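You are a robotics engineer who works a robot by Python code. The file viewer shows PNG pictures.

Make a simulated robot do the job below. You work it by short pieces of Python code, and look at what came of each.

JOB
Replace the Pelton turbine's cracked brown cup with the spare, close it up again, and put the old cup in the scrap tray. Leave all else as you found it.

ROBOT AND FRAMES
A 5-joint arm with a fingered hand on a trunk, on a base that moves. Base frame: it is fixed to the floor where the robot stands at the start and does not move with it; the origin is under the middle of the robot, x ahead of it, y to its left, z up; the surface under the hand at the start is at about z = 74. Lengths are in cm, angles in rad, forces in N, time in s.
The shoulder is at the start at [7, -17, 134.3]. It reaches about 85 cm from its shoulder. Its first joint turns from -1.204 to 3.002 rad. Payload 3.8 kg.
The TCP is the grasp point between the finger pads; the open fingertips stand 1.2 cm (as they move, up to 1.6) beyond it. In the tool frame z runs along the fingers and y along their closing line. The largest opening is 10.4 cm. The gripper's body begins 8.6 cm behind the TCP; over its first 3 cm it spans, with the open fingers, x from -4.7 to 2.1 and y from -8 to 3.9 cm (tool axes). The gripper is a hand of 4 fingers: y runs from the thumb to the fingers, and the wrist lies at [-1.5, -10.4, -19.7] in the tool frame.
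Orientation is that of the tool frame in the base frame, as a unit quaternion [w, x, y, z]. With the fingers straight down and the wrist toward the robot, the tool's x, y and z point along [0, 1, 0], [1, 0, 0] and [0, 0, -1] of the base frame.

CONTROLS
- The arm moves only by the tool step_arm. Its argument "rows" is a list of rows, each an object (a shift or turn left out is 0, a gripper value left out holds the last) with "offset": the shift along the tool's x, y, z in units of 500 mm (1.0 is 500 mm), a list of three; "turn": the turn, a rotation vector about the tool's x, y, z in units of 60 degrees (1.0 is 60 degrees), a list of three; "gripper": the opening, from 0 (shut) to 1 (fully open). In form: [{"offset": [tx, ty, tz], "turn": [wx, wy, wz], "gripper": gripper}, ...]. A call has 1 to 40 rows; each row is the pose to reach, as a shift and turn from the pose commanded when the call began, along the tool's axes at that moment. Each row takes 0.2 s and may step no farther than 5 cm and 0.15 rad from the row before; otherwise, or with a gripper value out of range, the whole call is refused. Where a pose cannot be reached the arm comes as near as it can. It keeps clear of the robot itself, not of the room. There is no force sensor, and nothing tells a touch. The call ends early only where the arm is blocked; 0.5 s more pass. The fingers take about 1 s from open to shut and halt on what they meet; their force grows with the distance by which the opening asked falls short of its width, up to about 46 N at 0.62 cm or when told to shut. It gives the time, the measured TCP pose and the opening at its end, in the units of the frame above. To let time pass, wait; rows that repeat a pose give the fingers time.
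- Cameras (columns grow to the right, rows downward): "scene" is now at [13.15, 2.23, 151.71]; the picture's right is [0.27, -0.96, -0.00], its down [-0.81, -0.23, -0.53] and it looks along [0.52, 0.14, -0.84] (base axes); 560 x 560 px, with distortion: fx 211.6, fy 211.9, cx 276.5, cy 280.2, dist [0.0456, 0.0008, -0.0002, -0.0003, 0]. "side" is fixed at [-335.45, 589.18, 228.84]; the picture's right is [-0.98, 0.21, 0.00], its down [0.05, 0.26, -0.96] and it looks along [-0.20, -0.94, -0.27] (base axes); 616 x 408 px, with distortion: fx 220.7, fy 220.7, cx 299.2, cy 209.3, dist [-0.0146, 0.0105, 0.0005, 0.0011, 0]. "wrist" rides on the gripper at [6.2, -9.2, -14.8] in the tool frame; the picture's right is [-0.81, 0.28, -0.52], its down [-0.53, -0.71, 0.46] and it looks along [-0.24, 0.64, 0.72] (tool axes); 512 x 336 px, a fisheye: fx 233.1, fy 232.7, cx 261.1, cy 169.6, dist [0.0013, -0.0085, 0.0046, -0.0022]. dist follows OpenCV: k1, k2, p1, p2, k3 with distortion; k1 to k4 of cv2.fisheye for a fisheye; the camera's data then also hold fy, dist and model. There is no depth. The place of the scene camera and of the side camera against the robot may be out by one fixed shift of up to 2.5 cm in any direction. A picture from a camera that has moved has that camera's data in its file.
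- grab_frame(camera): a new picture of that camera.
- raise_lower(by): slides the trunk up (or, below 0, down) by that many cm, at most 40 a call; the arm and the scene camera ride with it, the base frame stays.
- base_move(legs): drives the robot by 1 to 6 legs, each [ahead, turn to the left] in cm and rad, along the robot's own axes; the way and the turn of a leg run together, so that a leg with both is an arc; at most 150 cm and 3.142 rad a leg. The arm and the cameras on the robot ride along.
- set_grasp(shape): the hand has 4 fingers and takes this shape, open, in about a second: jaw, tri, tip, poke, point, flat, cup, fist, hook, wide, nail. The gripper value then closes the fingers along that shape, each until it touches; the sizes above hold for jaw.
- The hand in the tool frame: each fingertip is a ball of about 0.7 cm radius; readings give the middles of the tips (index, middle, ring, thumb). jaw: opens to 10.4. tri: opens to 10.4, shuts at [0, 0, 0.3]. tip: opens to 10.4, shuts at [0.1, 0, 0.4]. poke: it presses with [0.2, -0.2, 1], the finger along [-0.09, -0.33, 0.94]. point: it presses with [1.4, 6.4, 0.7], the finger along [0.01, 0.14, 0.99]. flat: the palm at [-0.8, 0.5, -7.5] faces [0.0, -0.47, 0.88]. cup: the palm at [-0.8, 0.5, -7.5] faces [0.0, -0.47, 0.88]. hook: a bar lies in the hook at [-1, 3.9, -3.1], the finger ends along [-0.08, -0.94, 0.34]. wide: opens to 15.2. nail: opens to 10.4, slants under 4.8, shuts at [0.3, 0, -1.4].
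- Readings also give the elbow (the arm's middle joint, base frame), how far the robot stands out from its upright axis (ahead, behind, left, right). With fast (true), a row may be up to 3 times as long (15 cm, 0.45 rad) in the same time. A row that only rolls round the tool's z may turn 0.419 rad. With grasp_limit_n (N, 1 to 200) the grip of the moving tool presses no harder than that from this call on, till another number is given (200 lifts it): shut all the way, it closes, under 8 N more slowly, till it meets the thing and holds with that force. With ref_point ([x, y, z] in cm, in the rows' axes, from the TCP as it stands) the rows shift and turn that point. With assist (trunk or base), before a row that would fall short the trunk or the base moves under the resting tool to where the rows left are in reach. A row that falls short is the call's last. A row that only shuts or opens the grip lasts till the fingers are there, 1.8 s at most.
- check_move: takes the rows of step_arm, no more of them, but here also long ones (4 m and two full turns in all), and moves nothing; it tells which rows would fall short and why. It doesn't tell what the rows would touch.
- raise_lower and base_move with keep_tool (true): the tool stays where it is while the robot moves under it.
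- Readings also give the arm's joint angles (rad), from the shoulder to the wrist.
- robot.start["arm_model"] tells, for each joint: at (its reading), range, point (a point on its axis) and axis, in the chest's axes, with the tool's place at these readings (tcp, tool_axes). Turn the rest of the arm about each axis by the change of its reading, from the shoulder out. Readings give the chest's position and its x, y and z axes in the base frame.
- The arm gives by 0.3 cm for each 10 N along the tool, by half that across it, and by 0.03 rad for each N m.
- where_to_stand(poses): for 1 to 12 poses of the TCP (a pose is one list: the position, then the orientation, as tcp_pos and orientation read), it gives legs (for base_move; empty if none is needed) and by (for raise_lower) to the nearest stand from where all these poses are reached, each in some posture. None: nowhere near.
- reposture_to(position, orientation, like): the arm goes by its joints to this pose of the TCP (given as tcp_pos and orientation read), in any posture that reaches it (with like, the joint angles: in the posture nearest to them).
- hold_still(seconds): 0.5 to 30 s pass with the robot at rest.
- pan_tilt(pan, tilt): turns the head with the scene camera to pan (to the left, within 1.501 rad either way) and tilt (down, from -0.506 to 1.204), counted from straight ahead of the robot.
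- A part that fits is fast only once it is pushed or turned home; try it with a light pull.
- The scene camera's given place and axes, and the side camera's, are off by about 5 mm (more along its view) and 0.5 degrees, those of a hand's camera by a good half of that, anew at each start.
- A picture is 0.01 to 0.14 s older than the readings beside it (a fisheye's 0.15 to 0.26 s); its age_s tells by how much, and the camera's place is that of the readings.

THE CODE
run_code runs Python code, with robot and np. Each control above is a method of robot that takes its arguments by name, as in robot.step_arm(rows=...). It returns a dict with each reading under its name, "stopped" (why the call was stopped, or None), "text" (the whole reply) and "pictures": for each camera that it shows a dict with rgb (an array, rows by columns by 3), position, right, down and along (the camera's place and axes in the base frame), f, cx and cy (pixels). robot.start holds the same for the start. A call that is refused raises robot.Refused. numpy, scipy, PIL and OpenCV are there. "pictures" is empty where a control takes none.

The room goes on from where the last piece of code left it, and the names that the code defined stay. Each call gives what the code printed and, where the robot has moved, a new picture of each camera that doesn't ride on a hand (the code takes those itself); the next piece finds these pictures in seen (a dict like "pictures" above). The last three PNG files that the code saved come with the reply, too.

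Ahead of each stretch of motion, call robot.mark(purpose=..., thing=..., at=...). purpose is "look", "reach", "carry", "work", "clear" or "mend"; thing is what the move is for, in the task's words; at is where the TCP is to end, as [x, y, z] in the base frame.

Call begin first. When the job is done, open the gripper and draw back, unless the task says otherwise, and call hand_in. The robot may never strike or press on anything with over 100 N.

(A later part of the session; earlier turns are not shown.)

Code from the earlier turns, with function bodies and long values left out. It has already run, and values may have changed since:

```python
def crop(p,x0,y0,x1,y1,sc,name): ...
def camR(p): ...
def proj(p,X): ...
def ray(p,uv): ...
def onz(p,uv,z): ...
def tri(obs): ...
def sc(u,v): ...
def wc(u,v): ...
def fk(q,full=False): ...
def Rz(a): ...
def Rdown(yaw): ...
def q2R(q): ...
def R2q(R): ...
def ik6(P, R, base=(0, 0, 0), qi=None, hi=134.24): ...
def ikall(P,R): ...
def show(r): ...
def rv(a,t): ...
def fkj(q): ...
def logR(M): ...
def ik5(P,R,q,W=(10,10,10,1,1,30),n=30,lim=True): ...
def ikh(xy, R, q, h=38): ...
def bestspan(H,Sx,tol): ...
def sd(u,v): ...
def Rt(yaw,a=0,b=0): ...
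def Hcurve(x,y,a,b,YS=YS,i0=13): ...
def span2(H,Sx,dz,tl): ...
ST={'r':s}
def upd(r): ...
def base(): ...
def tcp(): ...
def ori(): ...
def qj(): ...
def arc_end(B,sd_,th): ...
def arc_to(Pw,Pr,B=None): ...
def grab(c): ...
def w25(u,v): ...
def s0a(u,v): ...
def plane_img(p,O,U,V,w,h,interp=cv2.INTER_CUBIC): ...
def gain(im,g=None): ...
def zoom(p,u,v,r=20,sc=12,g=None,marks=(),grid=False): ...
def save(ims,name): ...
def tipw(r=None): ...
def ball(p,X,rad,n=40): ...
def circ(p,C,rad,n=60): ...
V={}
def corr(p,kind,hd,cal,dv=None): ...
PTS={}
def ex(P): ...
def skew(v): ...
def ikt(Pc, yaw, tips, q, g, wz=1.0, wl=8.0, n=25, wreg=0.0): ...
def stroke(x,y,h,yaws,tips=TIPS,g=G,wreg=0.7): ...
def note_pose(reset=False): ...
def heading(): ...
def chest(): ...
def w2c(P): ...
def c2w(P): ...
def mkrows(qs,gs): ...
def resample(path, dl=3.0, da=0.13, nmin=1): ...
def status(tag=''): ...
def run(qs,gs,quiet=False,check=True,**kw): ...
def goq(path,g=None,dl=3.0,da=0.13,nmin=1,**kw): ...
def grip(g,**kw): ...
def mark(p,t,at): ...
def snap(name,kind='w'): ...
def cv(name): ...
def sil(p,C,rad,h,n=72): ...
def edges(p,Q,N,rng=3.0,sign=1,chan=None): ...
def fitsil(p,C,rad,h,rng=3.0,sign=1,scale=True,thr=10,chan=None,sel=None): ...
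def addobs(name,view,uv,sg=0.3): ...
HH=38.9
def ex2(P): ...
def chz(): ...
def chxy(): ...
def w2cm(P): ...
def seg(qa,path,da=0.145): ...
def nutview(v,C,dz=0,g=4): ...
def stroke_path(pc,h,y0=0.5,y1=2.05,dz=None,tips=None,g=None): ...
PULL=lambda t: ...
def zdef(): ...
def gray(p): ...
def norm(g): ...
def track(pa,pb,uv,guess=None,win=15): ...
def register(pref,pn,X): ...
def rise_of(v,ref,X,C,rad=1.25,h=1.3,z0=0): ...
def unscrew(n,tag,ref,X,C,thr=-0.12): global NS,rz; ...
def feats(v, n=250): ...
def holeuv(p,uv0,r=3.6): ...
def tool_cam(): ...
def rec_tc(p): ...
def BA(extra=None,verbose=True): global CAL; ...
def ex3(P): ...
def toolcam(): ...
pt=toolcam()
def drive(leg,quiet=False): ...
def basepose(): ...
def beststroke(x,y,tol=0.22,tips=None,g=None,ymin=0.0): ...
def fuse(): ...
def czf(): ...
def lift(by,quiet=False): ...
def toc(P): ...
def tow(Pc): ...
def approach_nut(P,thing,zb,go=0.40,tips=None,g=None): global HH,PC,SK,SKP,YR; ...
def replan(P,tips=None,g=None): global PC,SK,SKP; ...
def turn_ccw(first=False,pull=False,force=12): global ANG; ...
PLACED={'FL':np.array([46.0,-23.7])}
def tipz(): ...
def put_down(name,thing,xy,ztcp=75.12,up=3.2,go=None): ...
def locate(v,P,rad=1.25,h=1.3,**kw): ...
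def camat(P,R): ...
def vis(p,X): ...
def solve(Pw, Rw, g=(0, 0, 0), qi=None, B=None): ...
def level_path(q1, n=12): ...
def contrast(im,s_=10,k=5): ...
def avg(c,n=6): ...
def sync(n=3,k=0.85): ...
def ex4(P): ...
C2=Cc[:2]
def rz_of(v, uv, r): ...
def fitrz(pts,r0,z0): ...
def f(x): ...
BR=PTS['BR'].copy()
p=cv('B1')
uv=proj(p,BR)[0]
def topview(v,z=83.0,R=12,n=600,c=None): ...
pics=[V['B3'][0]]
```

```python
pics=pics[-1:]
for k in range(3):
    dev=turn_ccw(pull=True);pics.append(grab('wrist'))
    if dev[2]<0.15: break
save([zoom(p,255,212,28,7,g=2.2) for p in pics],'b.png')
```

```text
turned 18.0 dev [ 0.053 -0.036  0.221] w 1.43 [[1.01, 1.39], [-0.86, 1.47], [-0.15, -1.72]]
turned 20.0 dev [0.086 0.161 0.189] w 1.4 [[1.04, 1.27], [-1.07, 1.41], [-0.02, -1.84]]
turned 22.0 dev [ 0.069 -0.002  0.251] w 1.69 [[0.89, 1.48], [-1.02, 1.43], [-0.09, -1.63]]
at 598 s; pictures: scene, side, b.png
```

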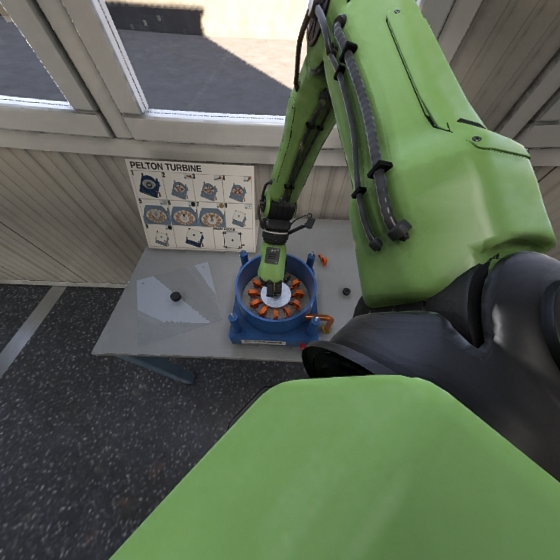

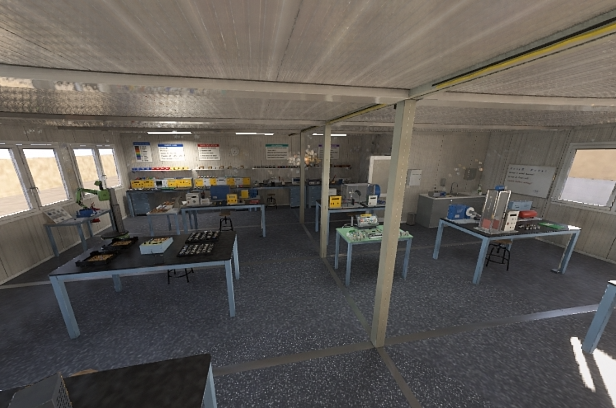

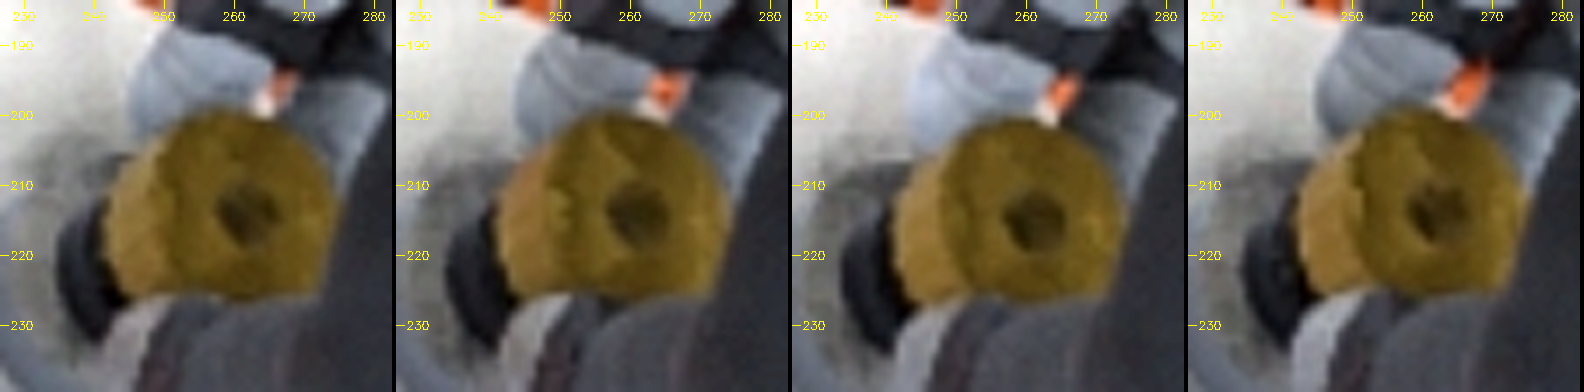

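```python
pics=pics[-1:]
for k in range(3):
    dev=turn_ccw(pull=True);pics.append(grab('wrist'))
    if dev[2]<0.13: break
save([zoom(p,255,212,28,7,g=2.2) for p in pics],'b.png')
```

```text
turned 24.0 dev [ 0.058 -0.009  0.321] w 1.63 [[0.96, 1.53], [-0.83, 1.51], [-0.11, -1.7]]
turned 26.0 dev [ 0.065 -0.035  0.231] w 1.47 [[1.0, 1.38], [-0.95, 1.48], [0.07, -1.64]]
turned 28.0 dev [-0.019  0.008  0.071] w 1.68 [[0.8, 1.31], [-0.89, 1.16], [0.06, -1.71]]
at 625 s; pictures: scene, side, b.png
```

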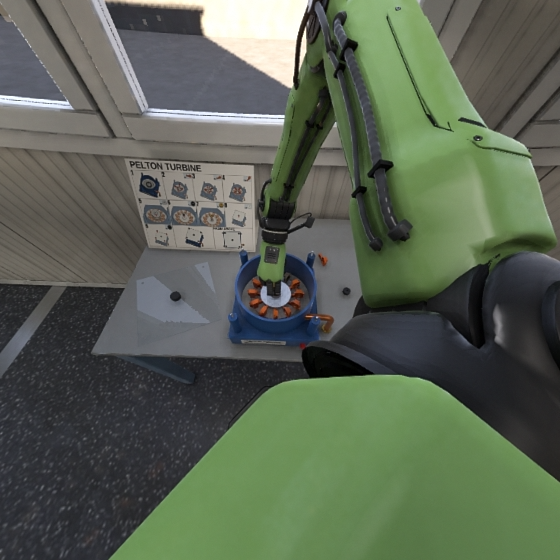

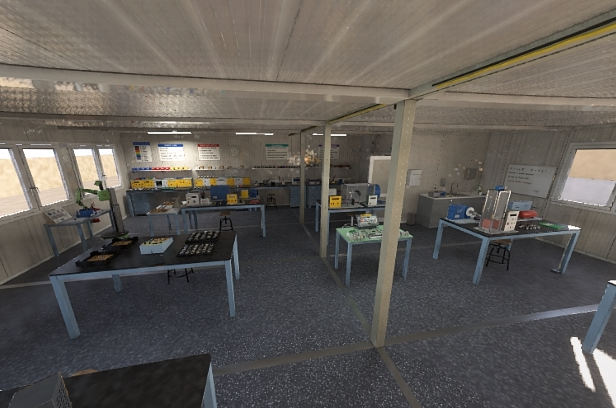

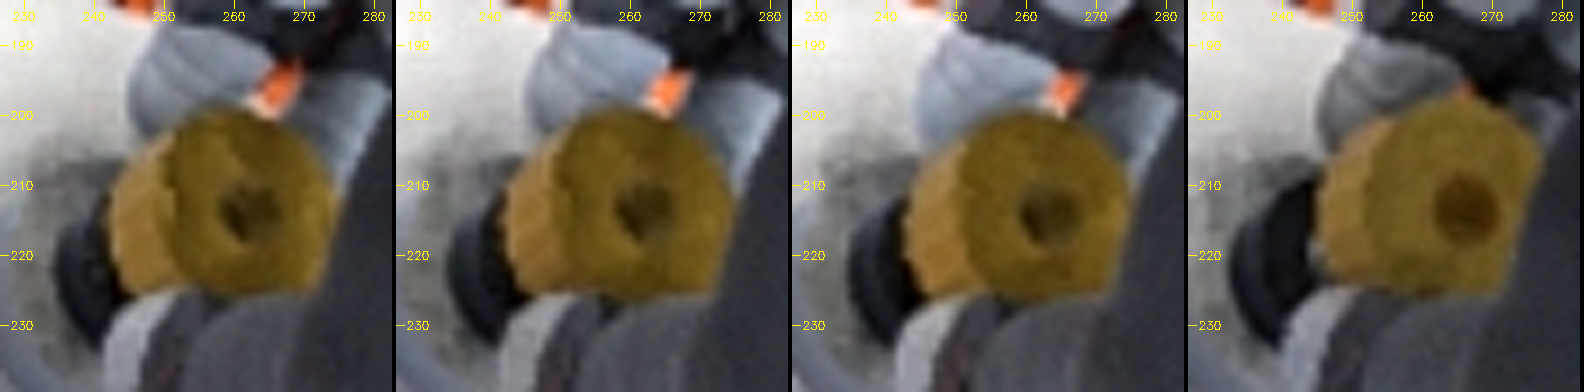

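```python
A=avg('wrist');As=avg('scene')
mk=[]
for z,c in((-0.9,(255,0,0)),):
    Ct=onz(pt,[(266.2,213.4)],z)[0];print(Ct);mk+=[(circ(pt,Ct,1.25),c),(circ(pt,Ct+[0,0,1.2],1.25),(0,255,0)),(circ(pt,Ct,.36,24),c)]
save([zoom(A,257,215,36,11,g=2.5,marks=mk),zoom(As,275,285,22,16)],'a.png');print(ST['r']['fingertips'],tcp(),logR(Rdown(YR[1]+heading()).T@ori()))
```

```text
frame noise 3.5685020768008107
frame noise 1.1299730999170188
[-0.056 -0.025 -0.9  ]
[[0.8, 1.31, 0.34], [-0.89, 1.16, 0.28], [-2.49, -0.42, -6.59], [0.06, -1.71, 0.11]] [42.48  9.53 87.32] [ 0.01  -0.002 -0.005]
at 625 s; pictures: a.png
```

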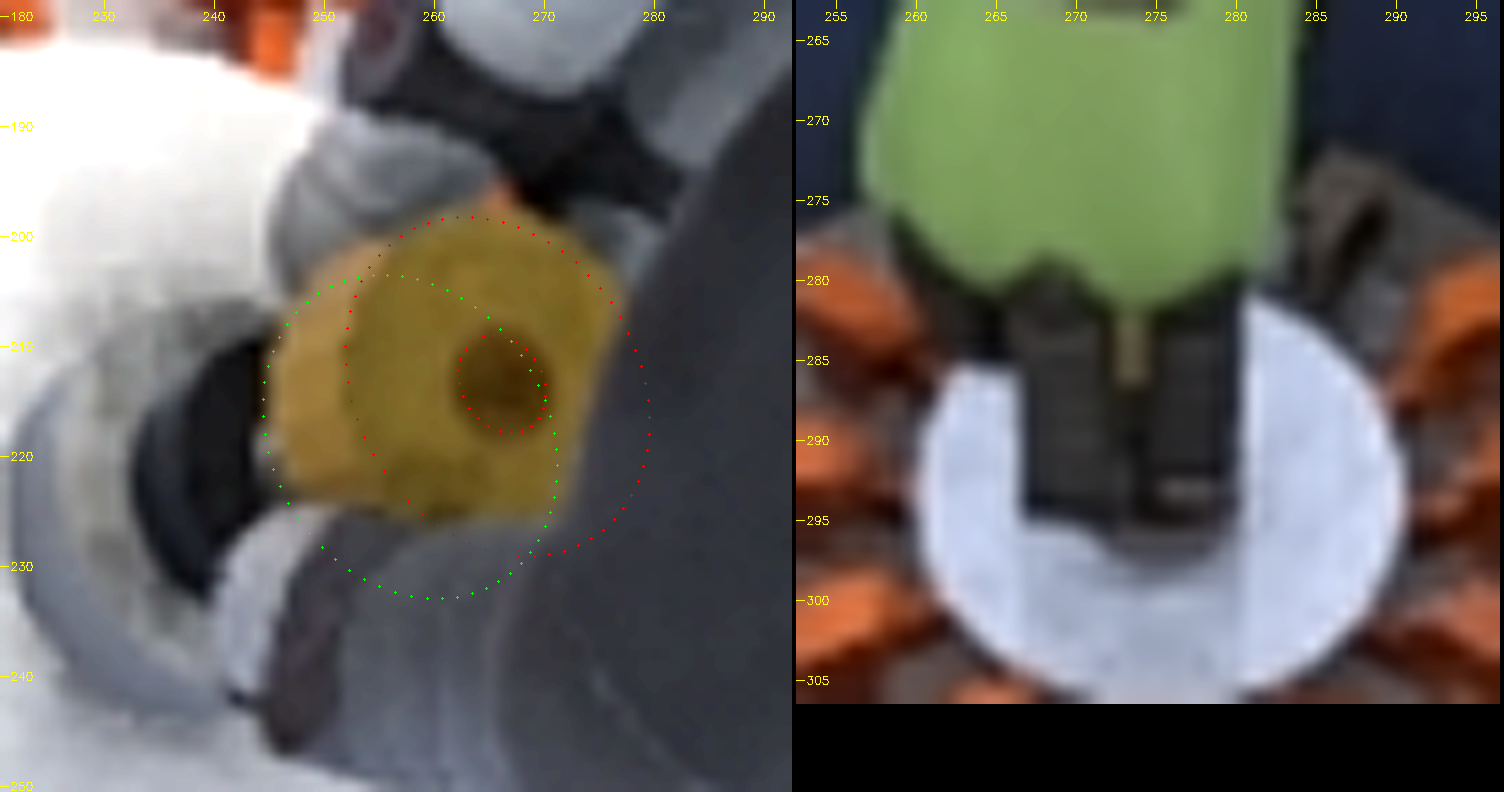

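```python
mark('carry','brass nut of the runner',tcp()+[0,0,1.5])
lift(1.5);A2=avg('wrist');V['B4']=(A2,'w',heading());print(ST['r']['fingertips'])
save([zoom(A,257,215,36,10,g=2.5),zoom(A2,257,215,36,10,g=2.5)],'a.png')
```

```text
lift t 625.8 tcp [42.4   9.54 88.8 ] w 1.69 dq [-0.001  0.     0.004 -0.001 -0.002] drot [-0.001  0.002  0.004] chest [ -1.014   4.24  126.091] [-0.9, 4.16, 126.3]
frame noise 4.3374364573296145
[[0.9, 1.29, 0.31], [-0.89, 1.21, 0.41], [-2.49, -0.42, -6.59], [-0.03, -1.6, 0.2]]
at 626 s; pictures: scene, side, a.png
```

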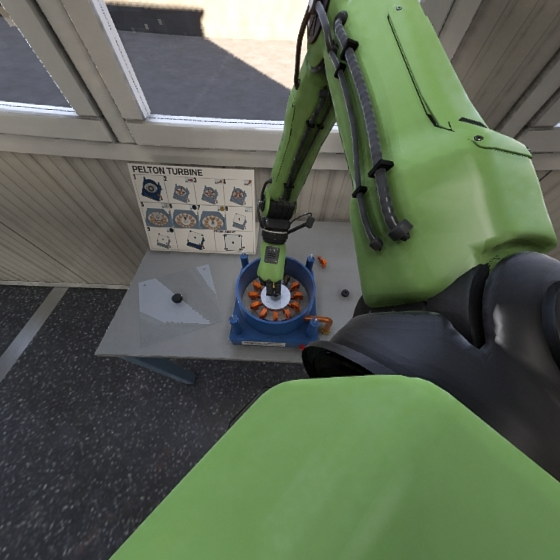

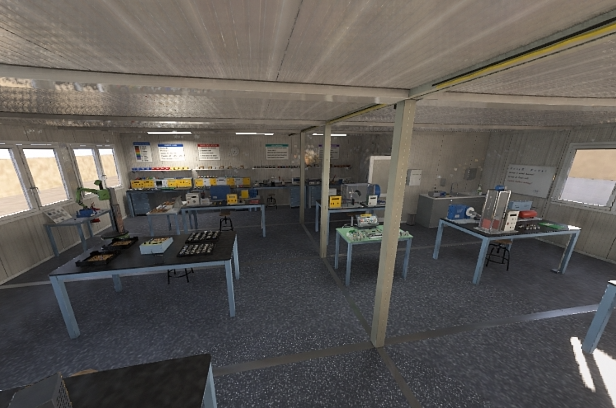

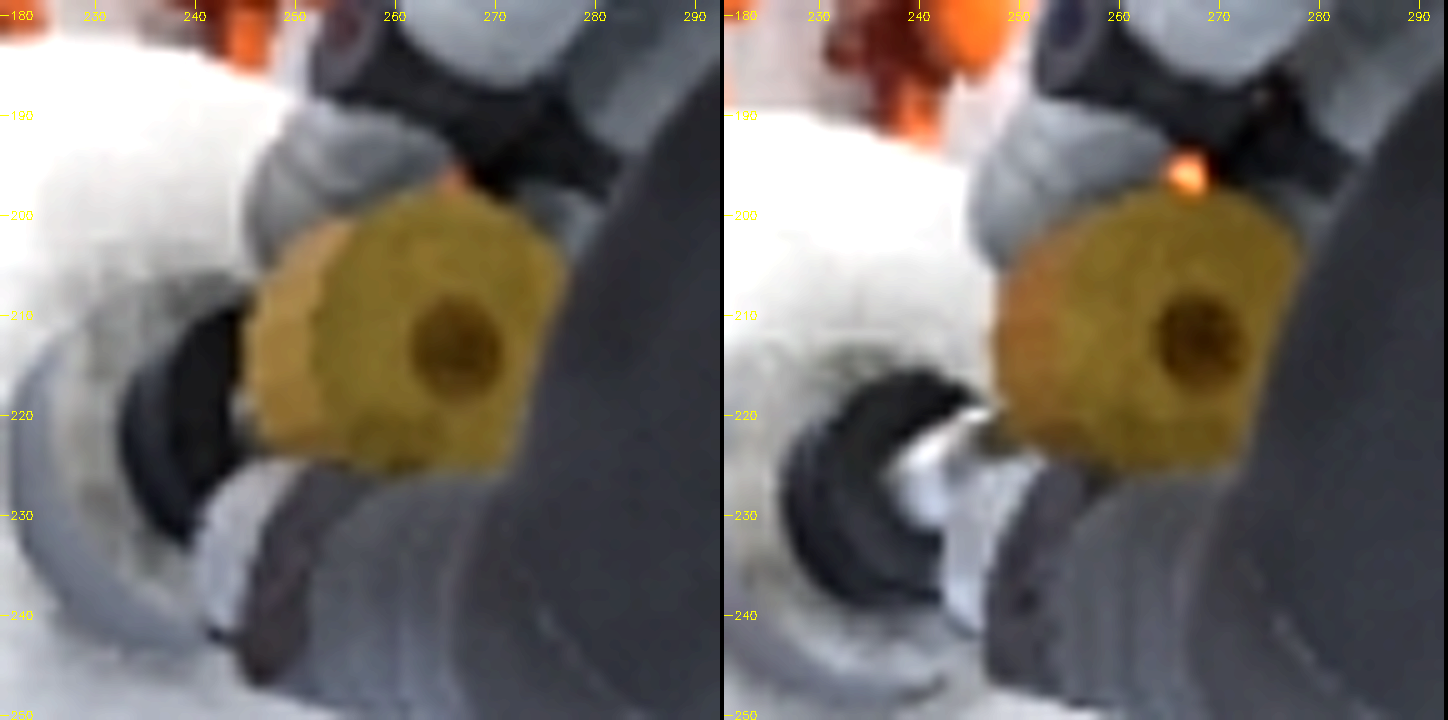

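```python
xy=(41.0,-32.0);mark('carry','brass nut of the runner',[*xy,75.15])
lift(5.2,True);leg,E=arc_to(xy,fkj(ST['q'])[0],fuse());print(leg,E);drive(leg)
lift(75.15-tipz());p1=snap('BR_d1')
mark('clear','brass nut of the runner',tcp())
run([ST['q']]*5,[0.16,0.21,0.26,0.32,0.40],check=False);p2=snap('BR_d2');PLACED['BR']=tcp()[:2]
save([zoom(q,255,215,40,7,g=2.2) for q in(p1,p2)],'b.png')
```

```text
[25.444 -1.258] [22.614  7.684 -0.483]
drive t 630.9 tcp [ 41.06 -31.75  94.02] w 1.68 dq [-0.003  0.002  0.004 -0.005 -0.002] drot [-0.002 -0.001  0.001] chest [ 22.493   7.85  131.311] [22.64, 7.89, 131.49]
lift t 633.4 tcp [ 41.21 -31.65  75.11] w 1.65 dq [ 0.002  0.002  0.006 -0.001  0.002] drot [ 0.    -0.001 -0.001] chest [ 22.645   7.951 112.401] [22.61, 8.01, 112.36]
 t 635.5 tcp [ 41.19 -31.55  75.15] w 4.89 dq [ 0.001  0.     0.002  0.004 -0.   ] drot [0.008 0.002 0.001] chest [ 22.624   8.051 112.441] [22.64, 8.03, 112.41]
at 636 s; pictures: scene, side, b.png
```

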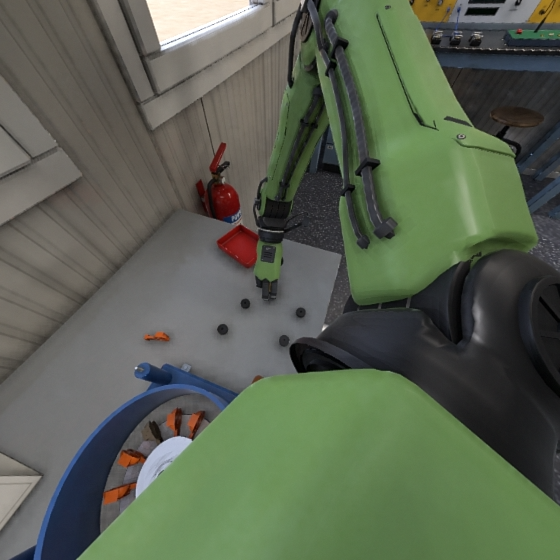

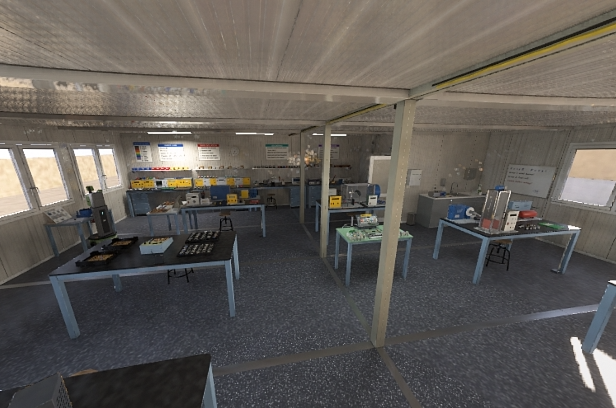

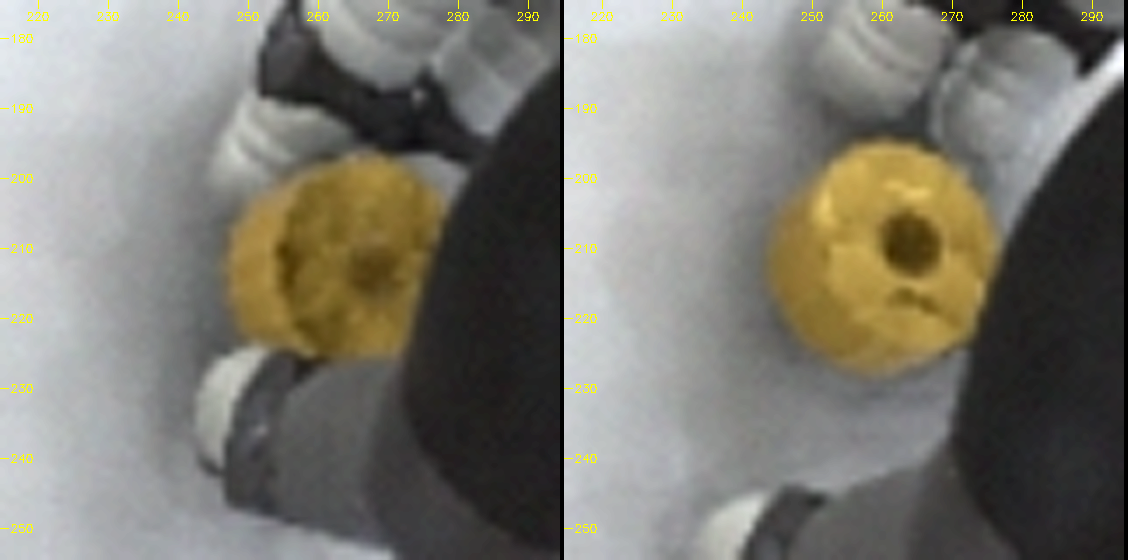

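```python
def colx(B): return max((B[:2]+Rz(B[2])[:2,:2]@np.array(c))[0] for c in[(0,9),(0,-9),(-19,9),(-19,-9)])
def legs_to(Pw,Pr):
    B=fuse();leg,E=arc_to(Pw,Pr,B)
    d=np.array(Pw[:2])-B[:2];r=np.linalg.norm(d);xx=np.sqrt(max(r*r-Pr[1]**2,1));th=np.arctan2(d[1],d[0])-np.arctan2(Pr[1],xx)-B[2];dd=xx-Pr[0]
    E2=arc_end(arc_end(B,0,th),dd,0)
    if colx(E)<19 and (abs(leg[0])<1.5*abs(dd)+3 or leg[0]<0): return [list(map(float,leg))],E
    if colx(E2)>21: raise Exception('too near the table %s'%E2)
    return [[0.0,float(th)],[float(dd),0.0]],E2
def drive_to(Pw,Pr=None):
    Pr=fkj(ST['q'])[0] if Pr is None else Pr
    legs,E=legs_to(Pw,Pr);print('legs',np.round(legs,3).tolist(),E,'col',round(colx(E),1))
    r=upd(robot.base_move(legs=legs));note_pose(True)
    if r['stopped']: print(r['text']);raise Exception('base stopped')
    status('drive')
mark('clear','brass nut of the runner',tcp()+[0,0,19])
lift(19.3);snap('BR_d3');crop(V['BR_d3'][0],0,0,512,336,2,'a.png')
mark('reach','collar of the runner',[C2[0],C2[1],85.85])
leg,E=arc_to(C2,(35.8,-28),fuse());print(leg,E)
# column clearance along the way back
print([round(colx(arc_end(fuse(),leg[0]*t,leg[1]*t)),1) for t in np.linspace(0,1,8)])
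drive(leg)
q,cz=solve([C2[0],C2[1],85.85],Rdown(heading()+1.35));print(q,cz,ST['cz']+fkj(q)[0][2])
goq(q,g=0.38);snap('O1');crop(V['O1'][0],0,0,512,336,2,'b.png')
```

```text
lift t 638.3 tcp [ 41.13 -31.65  94.14] w 3.91 dq [-0.003  0.     0.002 -0.005 -0.002] drot [-0.002  0.001  0.003] chest [ 22.564   7.951 131.431] [22.71, 7.86, 131.69]
[-27.361   1.263] [-2.638  4.045  0.785]
[np.float64(26.8), np.float64(21.7), np.float64(16.3), np.float64(11.9), np.float64(9.6), np.float64(7.5), np.float64(5.5), np.float64(3.7)]
drive t 642.0 tcp [40.62  9.38 94.29] w 3.91 dq [-0.001  0.002  0.004 -0.005 -0.   ] drot [-0.002 -0.001  0.002] chest [ -2.804   4.163 131.581] [-2.75, 4.21, 131.76]
[-0.945  2.122  1.99   0.341  0.978] 122.21414683811199 95.33714357381675
 t 643.7 tcp [42.48  9.57 95.28] w 3.93 dq [-0.001 -0.005  0.003 -0.001 -0.002] drot [ 0.002  0.001 -0.   ] chest [ -2.779   4.247 131.644] [-2.72, 4.2, 131.78]
at 644 s; pictures: scene, side, a.png, b.png
```

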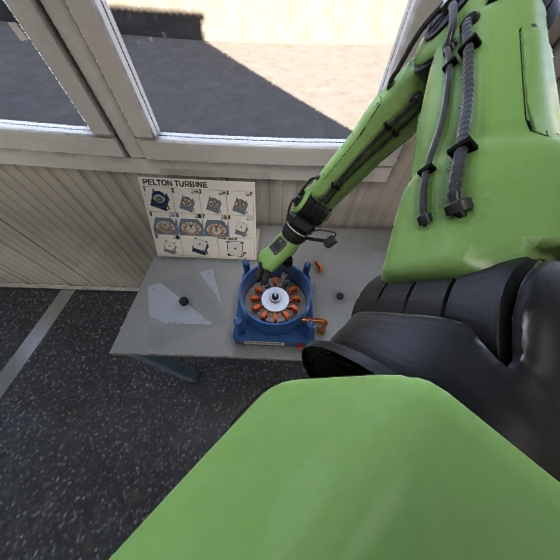

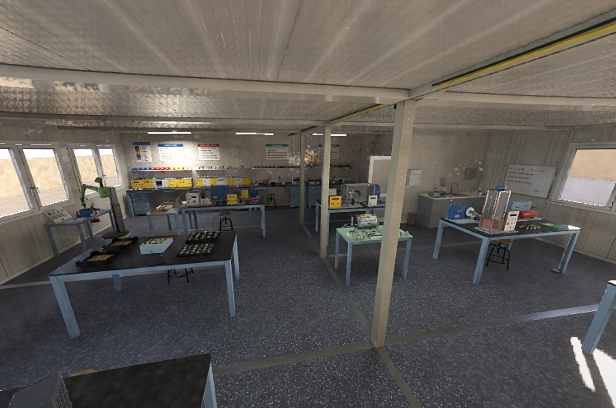

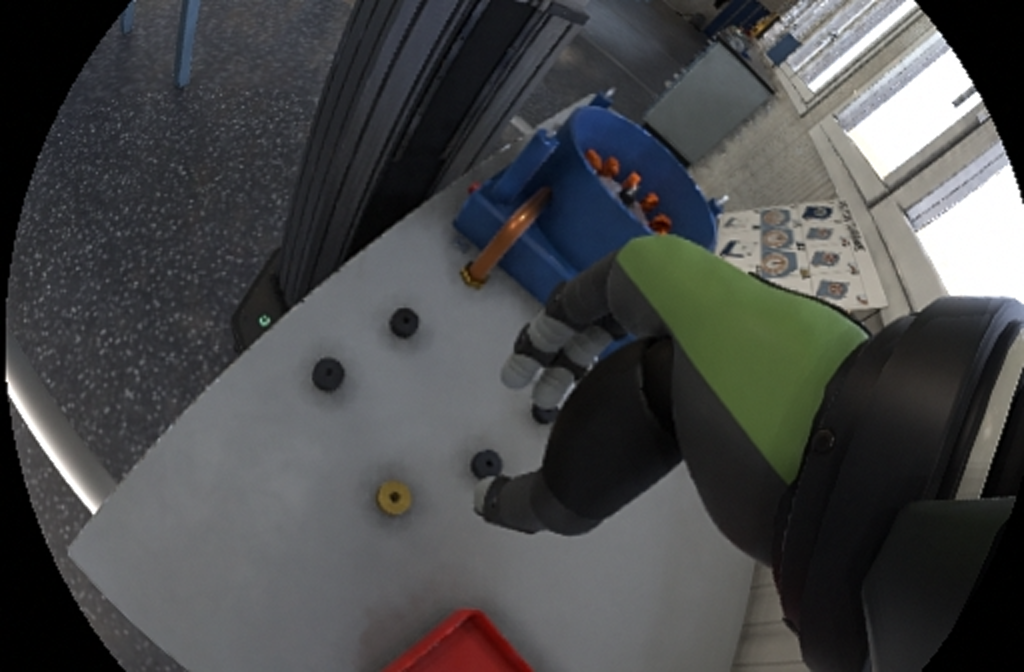

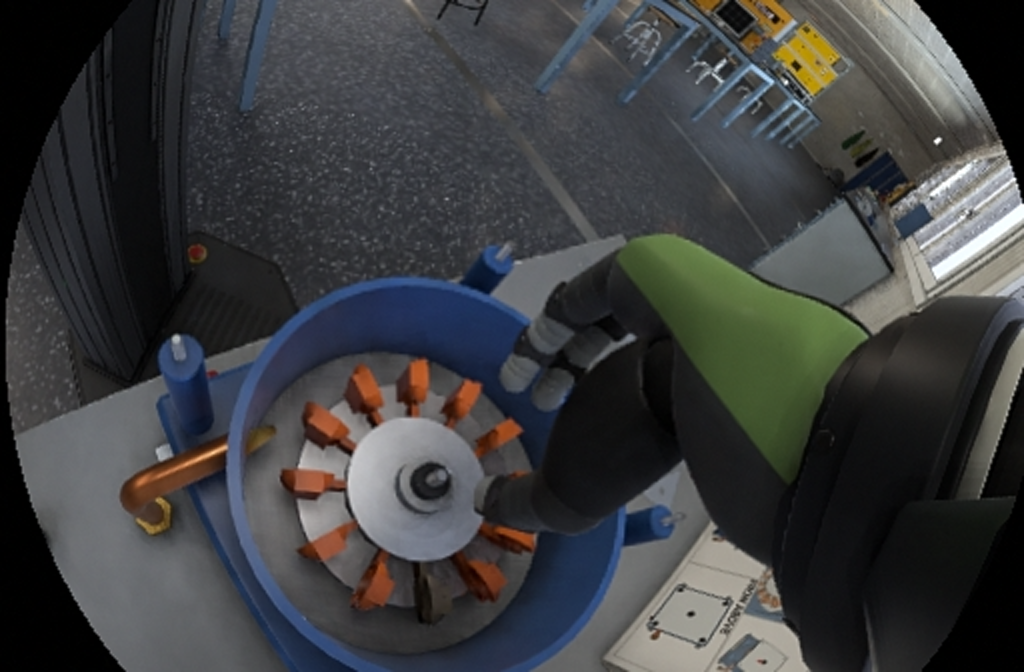

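```python
def hold(n=2,g=None): return run([ST['q']]*n,[ST['g'] if g is None else g]*n,check=False,quiet=True)
lift(85.83-tipz());A1=avg('wrist',4);V['O2']=(A1,'w',heading())
mark('carry','collar of the runner',tcp()+[0,0,3])
run([ST['q']]*3,[0]*3,check=False,grasp_limit_n=9);print(ST['r']['fingertips']);A2=avg('wrist',4);V['O3']=(A2,'w',heading())
lift(3.0);print(ST['r']['fingertips'],tcp()[2]-tipz());A3=avg('wrist',4);V['O4']=(A3,'w',heading())
p=cv('O2');mk=[(circ(p,[*C2,85.92],1.07),(255,0,0)),(circ(p,[*C2,86.95],.35,20),(0,255,0))]
save([zoom(A1,252,218,34,8,marks=mk),zoom(A2,252,218,34,8),zoom(A3,252,218,34,8)],'a.png')
```

```text
lift t 645.4 tcp [42.4   9.56 85.74] w 3.93 dq [-0.001 -0.003  0.005 -0.004 -0.006] drot [ 0.002  0.001 -0.   ] chest [ -2.858   4.236 122.104] [-2.67, 4.16, 122.35]
frame noise 2.565025059988386
 t 647.3 tcp [42.42  9.55 85.77] w 1.31 dq [-0.001 -0.001  0.003 -0.001 -0.004] drot [ 0.002  0.001 -0.   ] chest [ -2.838   4.226 122.134] [-2.66, 4.15, 122.35]
[[0.82, 1.26, 0.38], [-0.94, 1.35, 0.28], [-2.47, -0.69, -6.04], [0.04, -1.39, 0.29]]
frame noise 1.6438613407505953
lift t 648.3 tcp [42.56  9.4  88.67] w 1.3 dq [-0.003 -0.003  0.001 -0.002 -0.008] drot [ 0.002  0.001 -0.   ] chest [ -2.698   4.075 125.034] [-2.68, 4.11, 125.2]
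[[0.87, 1.35, 0.4], [-0.9, 1.17, 0.31], [-2.56, -0.53, -6.4], [-0.02, -1.33, 0.33]] -0.19974602360831284
frame noise 1.6355211469086666
at 648 s; pictures: scene, side, a.png
```

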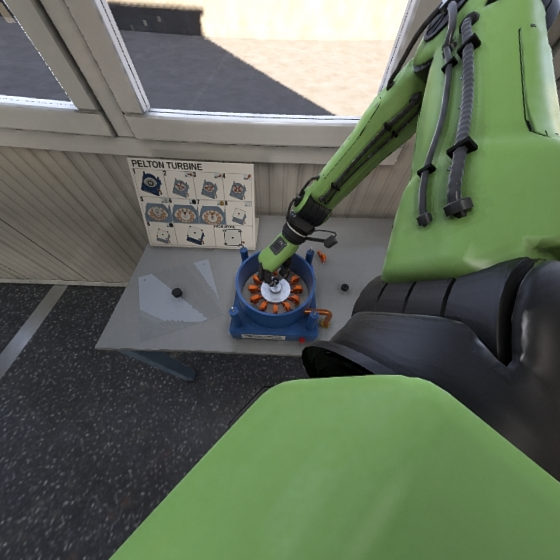

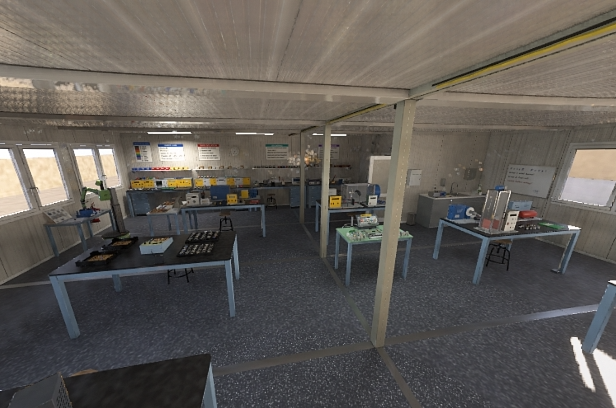

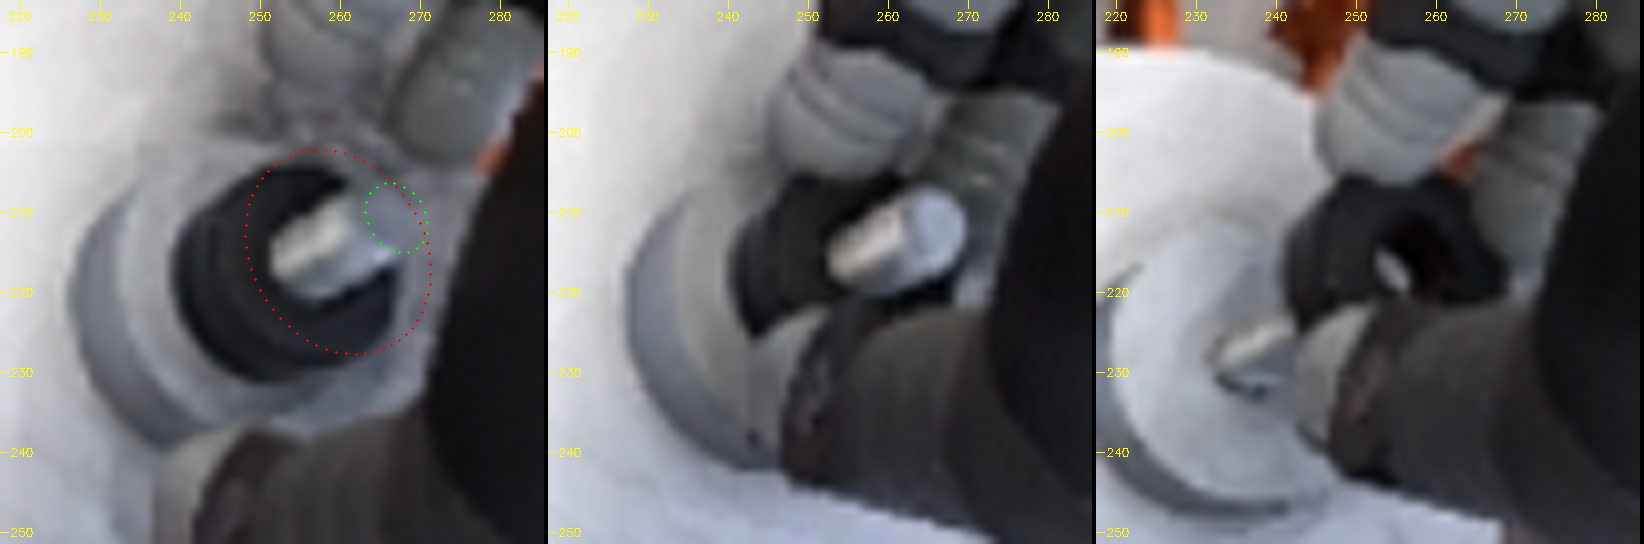

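```python
xy=(39.5,-18.5);mark('carry','collar of the runner',[*xy,75.3])
lift(5.0,True);snap('O5');drive_to(xy)
lift(75.3-tipz());p1=snap('CO_d1')
mark('clear','collar of the runner',tcp())
run([ST['q']]*3,[0.16,0.26,0.36],check=False);p2=snap('CO_d2');PLACED['CO']=tcp()[:2]
save([zoom(q,255,215,40,7,g=2.2) for q in(p1,p2)],'b.png')
lift(18.5);snap('CO_d3');crop(V['CO_d3'][0],0,0,512,336,2,'a.png')
```

```text
legs [[4.26, -0.683]] [1.044 5.95  0.09 ] col 1.9
drive t 651.9 tcp [ 39.51 -18.31  93.71] w 1.17 dq [-0.001 -0.003  0.003 -0.001 -0.006] drot [ 0.004  0.002 -0.001] chest [  0.976   6.017 130.074] [1.19, 5.93, 130.21]
lift t 654.6 tcp [ 39.63 -18.36  75.19] w 1.1 dq [ 0.001 -0.001  0.001  0.001 -0.004] drot [ 0.004 -0.    -0.001] chest [  1.095   5.966 111.554] [1.17, 6.0, 111.62]
 t 656.6 tcp [ 39.6  -18.37  75.16] w 3.7 dq [-0.001 -0.003  0.001  0.001 -0.006] drot [ 0.004  0.002 -0.001] chest [  1.065   5.956 111.524] [1.17, 5.99, 111.62]
lift t 659.3 tcp [ 39.51 -18.36  93.56] w 3.7 dq [-0.001 -0.005  0.003 -0.001 -0.008] drot [ 0.004  0.002 -0.001] chest [  0.975   5.966 129.924] [1.22, 6.01, 130.16]
at 659 s; pictures: scene, side, b.png, a.png
```

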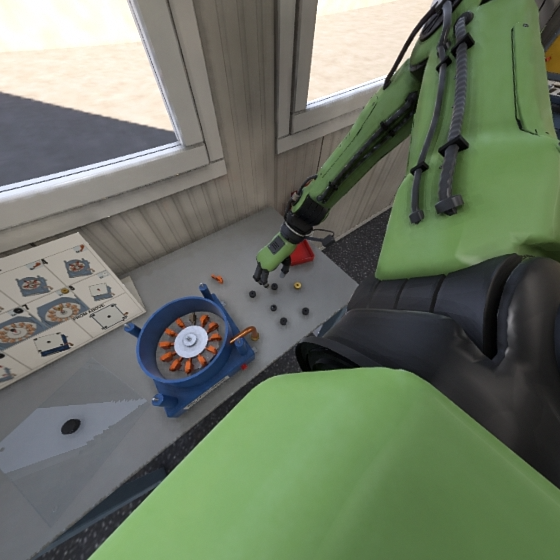

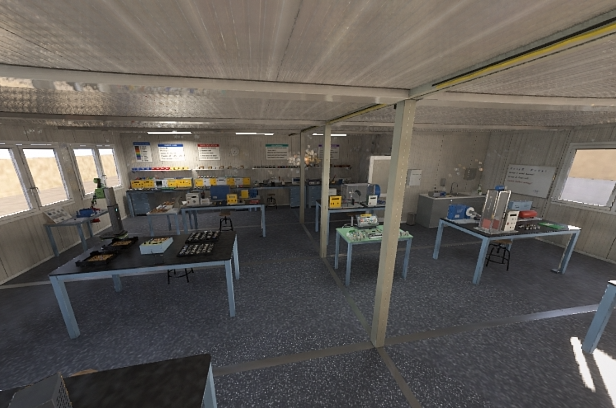

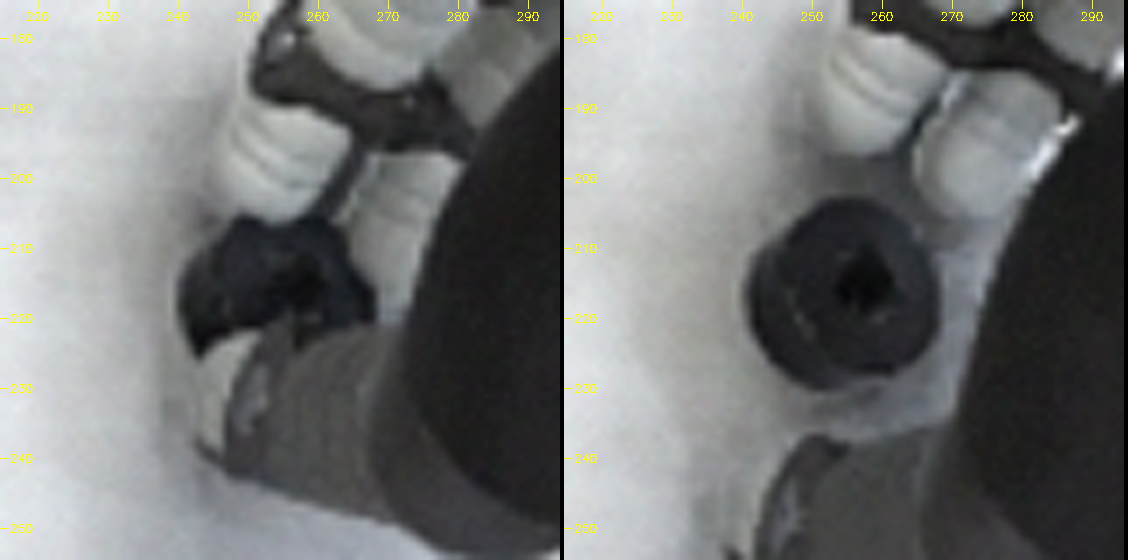

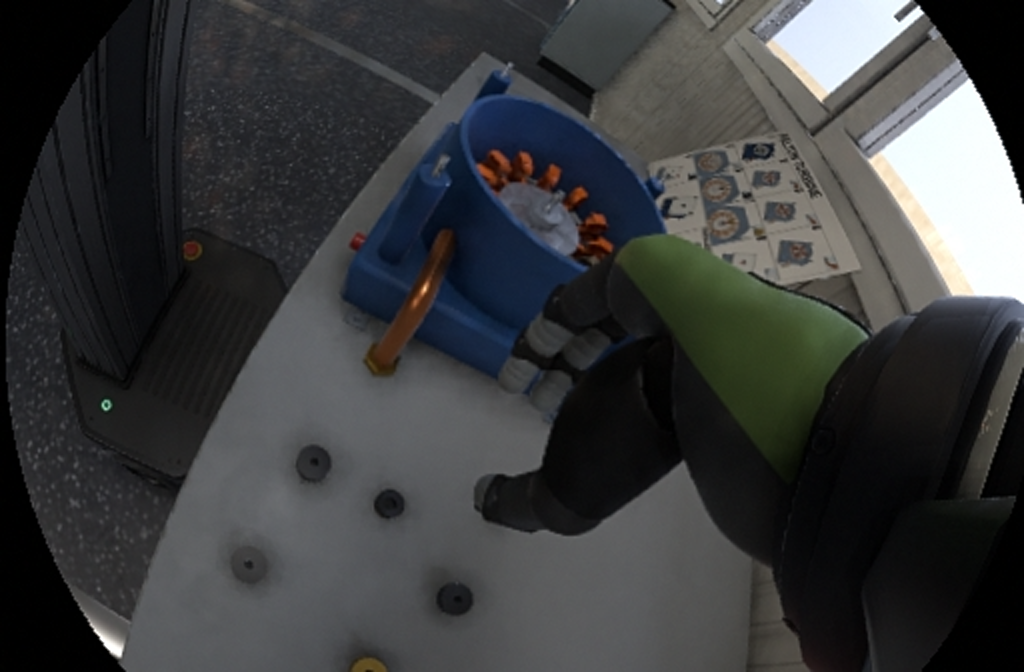

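```python
sync(4)
mark('reach','clamp disc of the runner',[C2[0],C2[1],84.6])
drive_to(C2)
q,cz=solve([C2[0],C2[1],84.6],ori()@np.eye(3) if False else Rdown(heading()+1.35));print(q-ST['q'],cz)
goq(q,g=0.52);snap('D1')
lift(84.62-tipz());A1=avg('wrist',4);V['D2']=(A1,'w',heading())
p=cv('D2');mk=[(circ(p,[*C2,84.57],1.73),(255,0,0)),(circ(p,[*C2,86.95],.35,20),(0,255,0))]
save([zoom(A1,252,215,45,10,marks=mk)],'a.png');crop(A1,0,0,512,336,2,'b.png');print(ST['r']['fingertips'])
```

```text
sync 4 [-0.    -0.003  0.002 -0.    -0.005]
legs [[-4.264, 0.68]] [-2.7    4.232  0.774] col 3.6
drive t 661.6 tcp [42.32 10.04 93.65] w 3.7 dq [-0.001 -0.     0.003 -0.004 -0.001] drot [ 0.002 -0.001  0.002] chest [ -2.801   4.268 130.039] [-2.7, 4.14, 130.2]
[-0.015 -0.011 -0.012  0.003 -0.014] 121.5459760122624
 t 662.3 tcp [42.55  9.51 93.2 ] w 5.2 dq [ 0.    -0.001  0.002  0.003 -0.004] drot [0.005 0.004 0.005] chest [ -2.732   4.27  130.146] [-2.77, 4.26, 130.11]
lift t 663.8 tcp [42.55  9.5  84.74] w 5.26 dq [ 0.    -0.    -0.     0.002 -0.004] drot [ 0.    -0.     0.005] chest [ -2.733   4.266 121.686] [-2.64, 4.25, 121.56]
frame noise 1.0605764479482889
[[0.85, 3.41, 0.43], [-0.84, 3.41, 0.48], [-2.55, -0.63, -5.6], [-0.03, -3.51, 0.34]]
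at 664 s; pictures: scene, side, a.png, b.png
```

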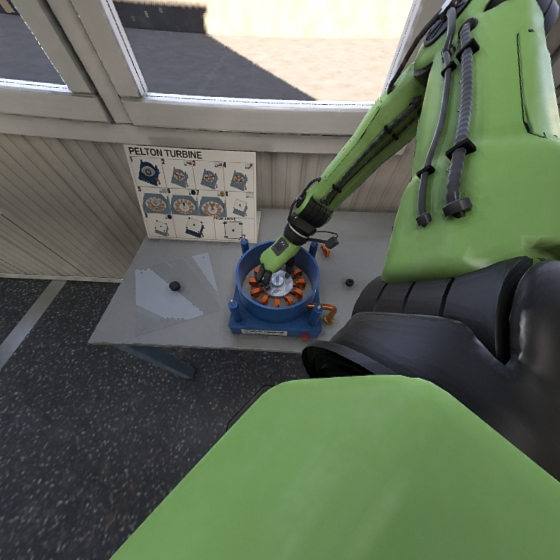

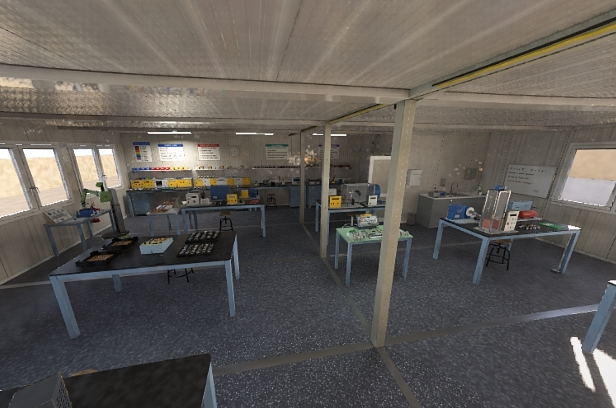

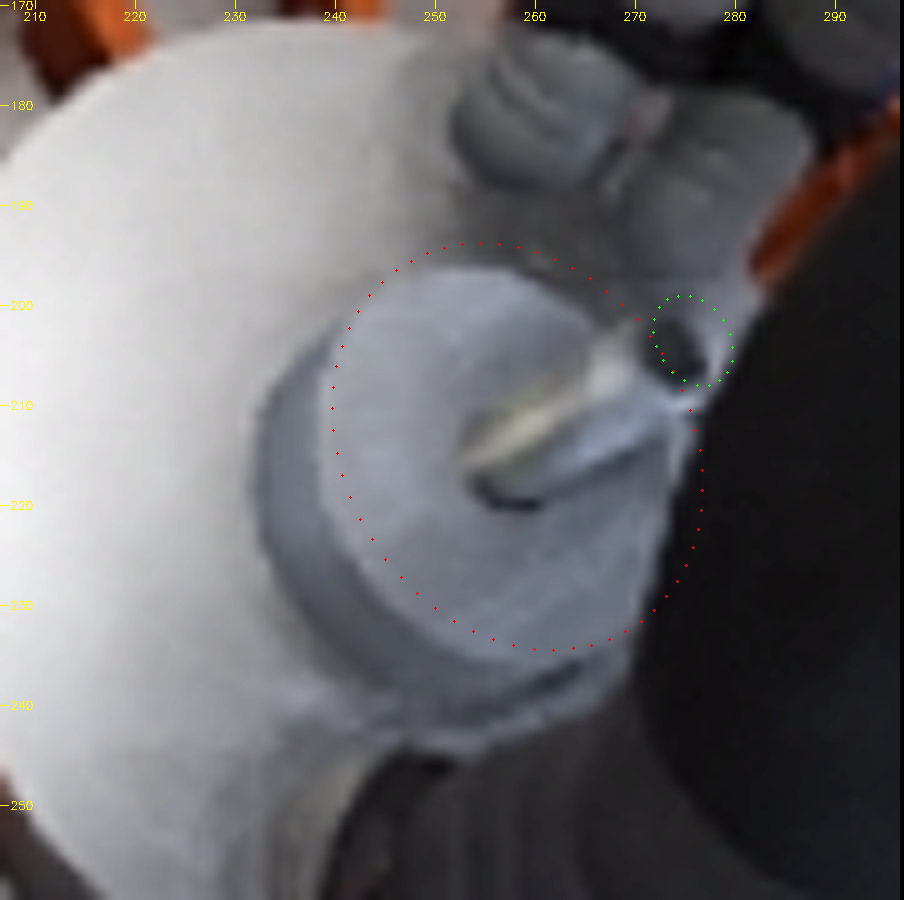

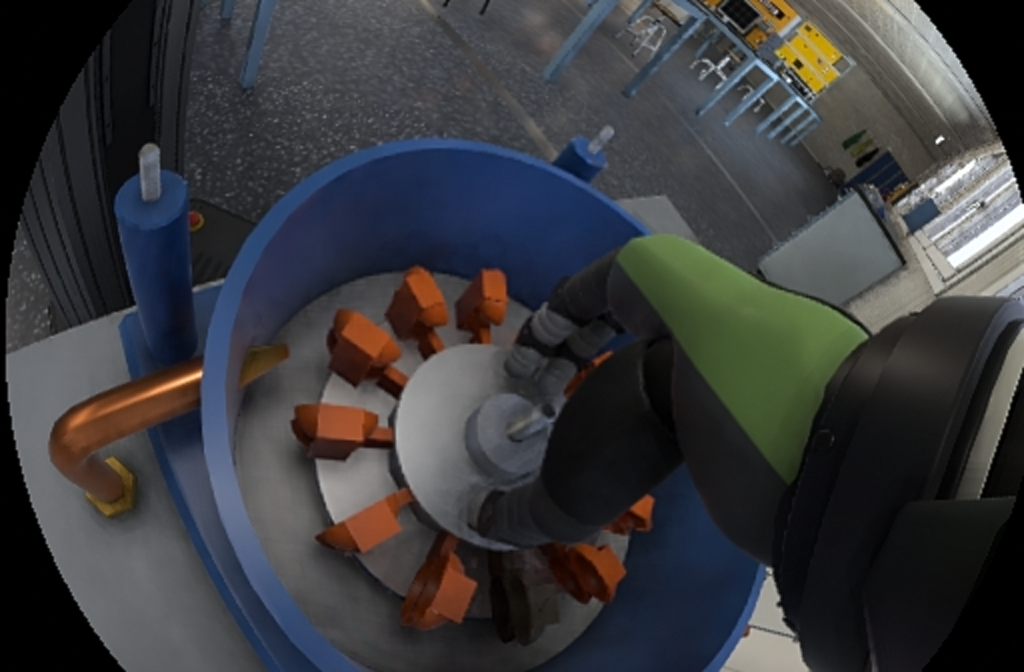

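```python
mark('carry','clamp disc of the runner',tcp()+[0,0,5])
run([ST['q']]*3,[0]*3,check=False,grasp_limit_n=16);print(ST['r']['fingertips']);A2=avg('wrist',4);V['D3']=(A2,'w',heading())
lift(5.0);print(ST['r']['fingertips'],tcp()[2]-tipz());A3=avg('wrist',4);V['D4']=(A3,'w',heading())
save([zoom(A2,245,220,62,6),zoom(A3,245,220,62,6)],'a.png');crop(A3,0,0,512,336,2,'b.png')
```

```text
t 665.3 tcp [42.55  9.49 84.71] w 2.44 dq [ 0.    -0.001  0.002  0.002 -0.004] drot [ 0.    -0.     0.005] chest [ -2.733   4.253 121.656] [-2.61, 4.26, 121.55]
[[0.92, 1.69, 0.46], [-0.9, 1.78, 0.42], [-2.54, -0.72, -5.64], [0.0, -2.18, 0.32]]
frame noise 1.6231272467062856
lift t 666.5 tcp [42.61  9.5  89.52] w 2.18 dq [ 0.    -0.001  0.002 -0.    -0.004] drot [ 0.    -0.     0.003] chest [ -2.673   4.266 126.466] [-2.53, 4.24, 126.64]
[[0.91, 1.58, 0.45], [-0.77, 1.72, 0.38], [-2.48, -0.5, -6.63], [0.05, -2.13, 0.3]] -0.12817535215206988
frame noise 5.725421909073923
at 667 s; pictures: scene, side, a.png, b.png
```

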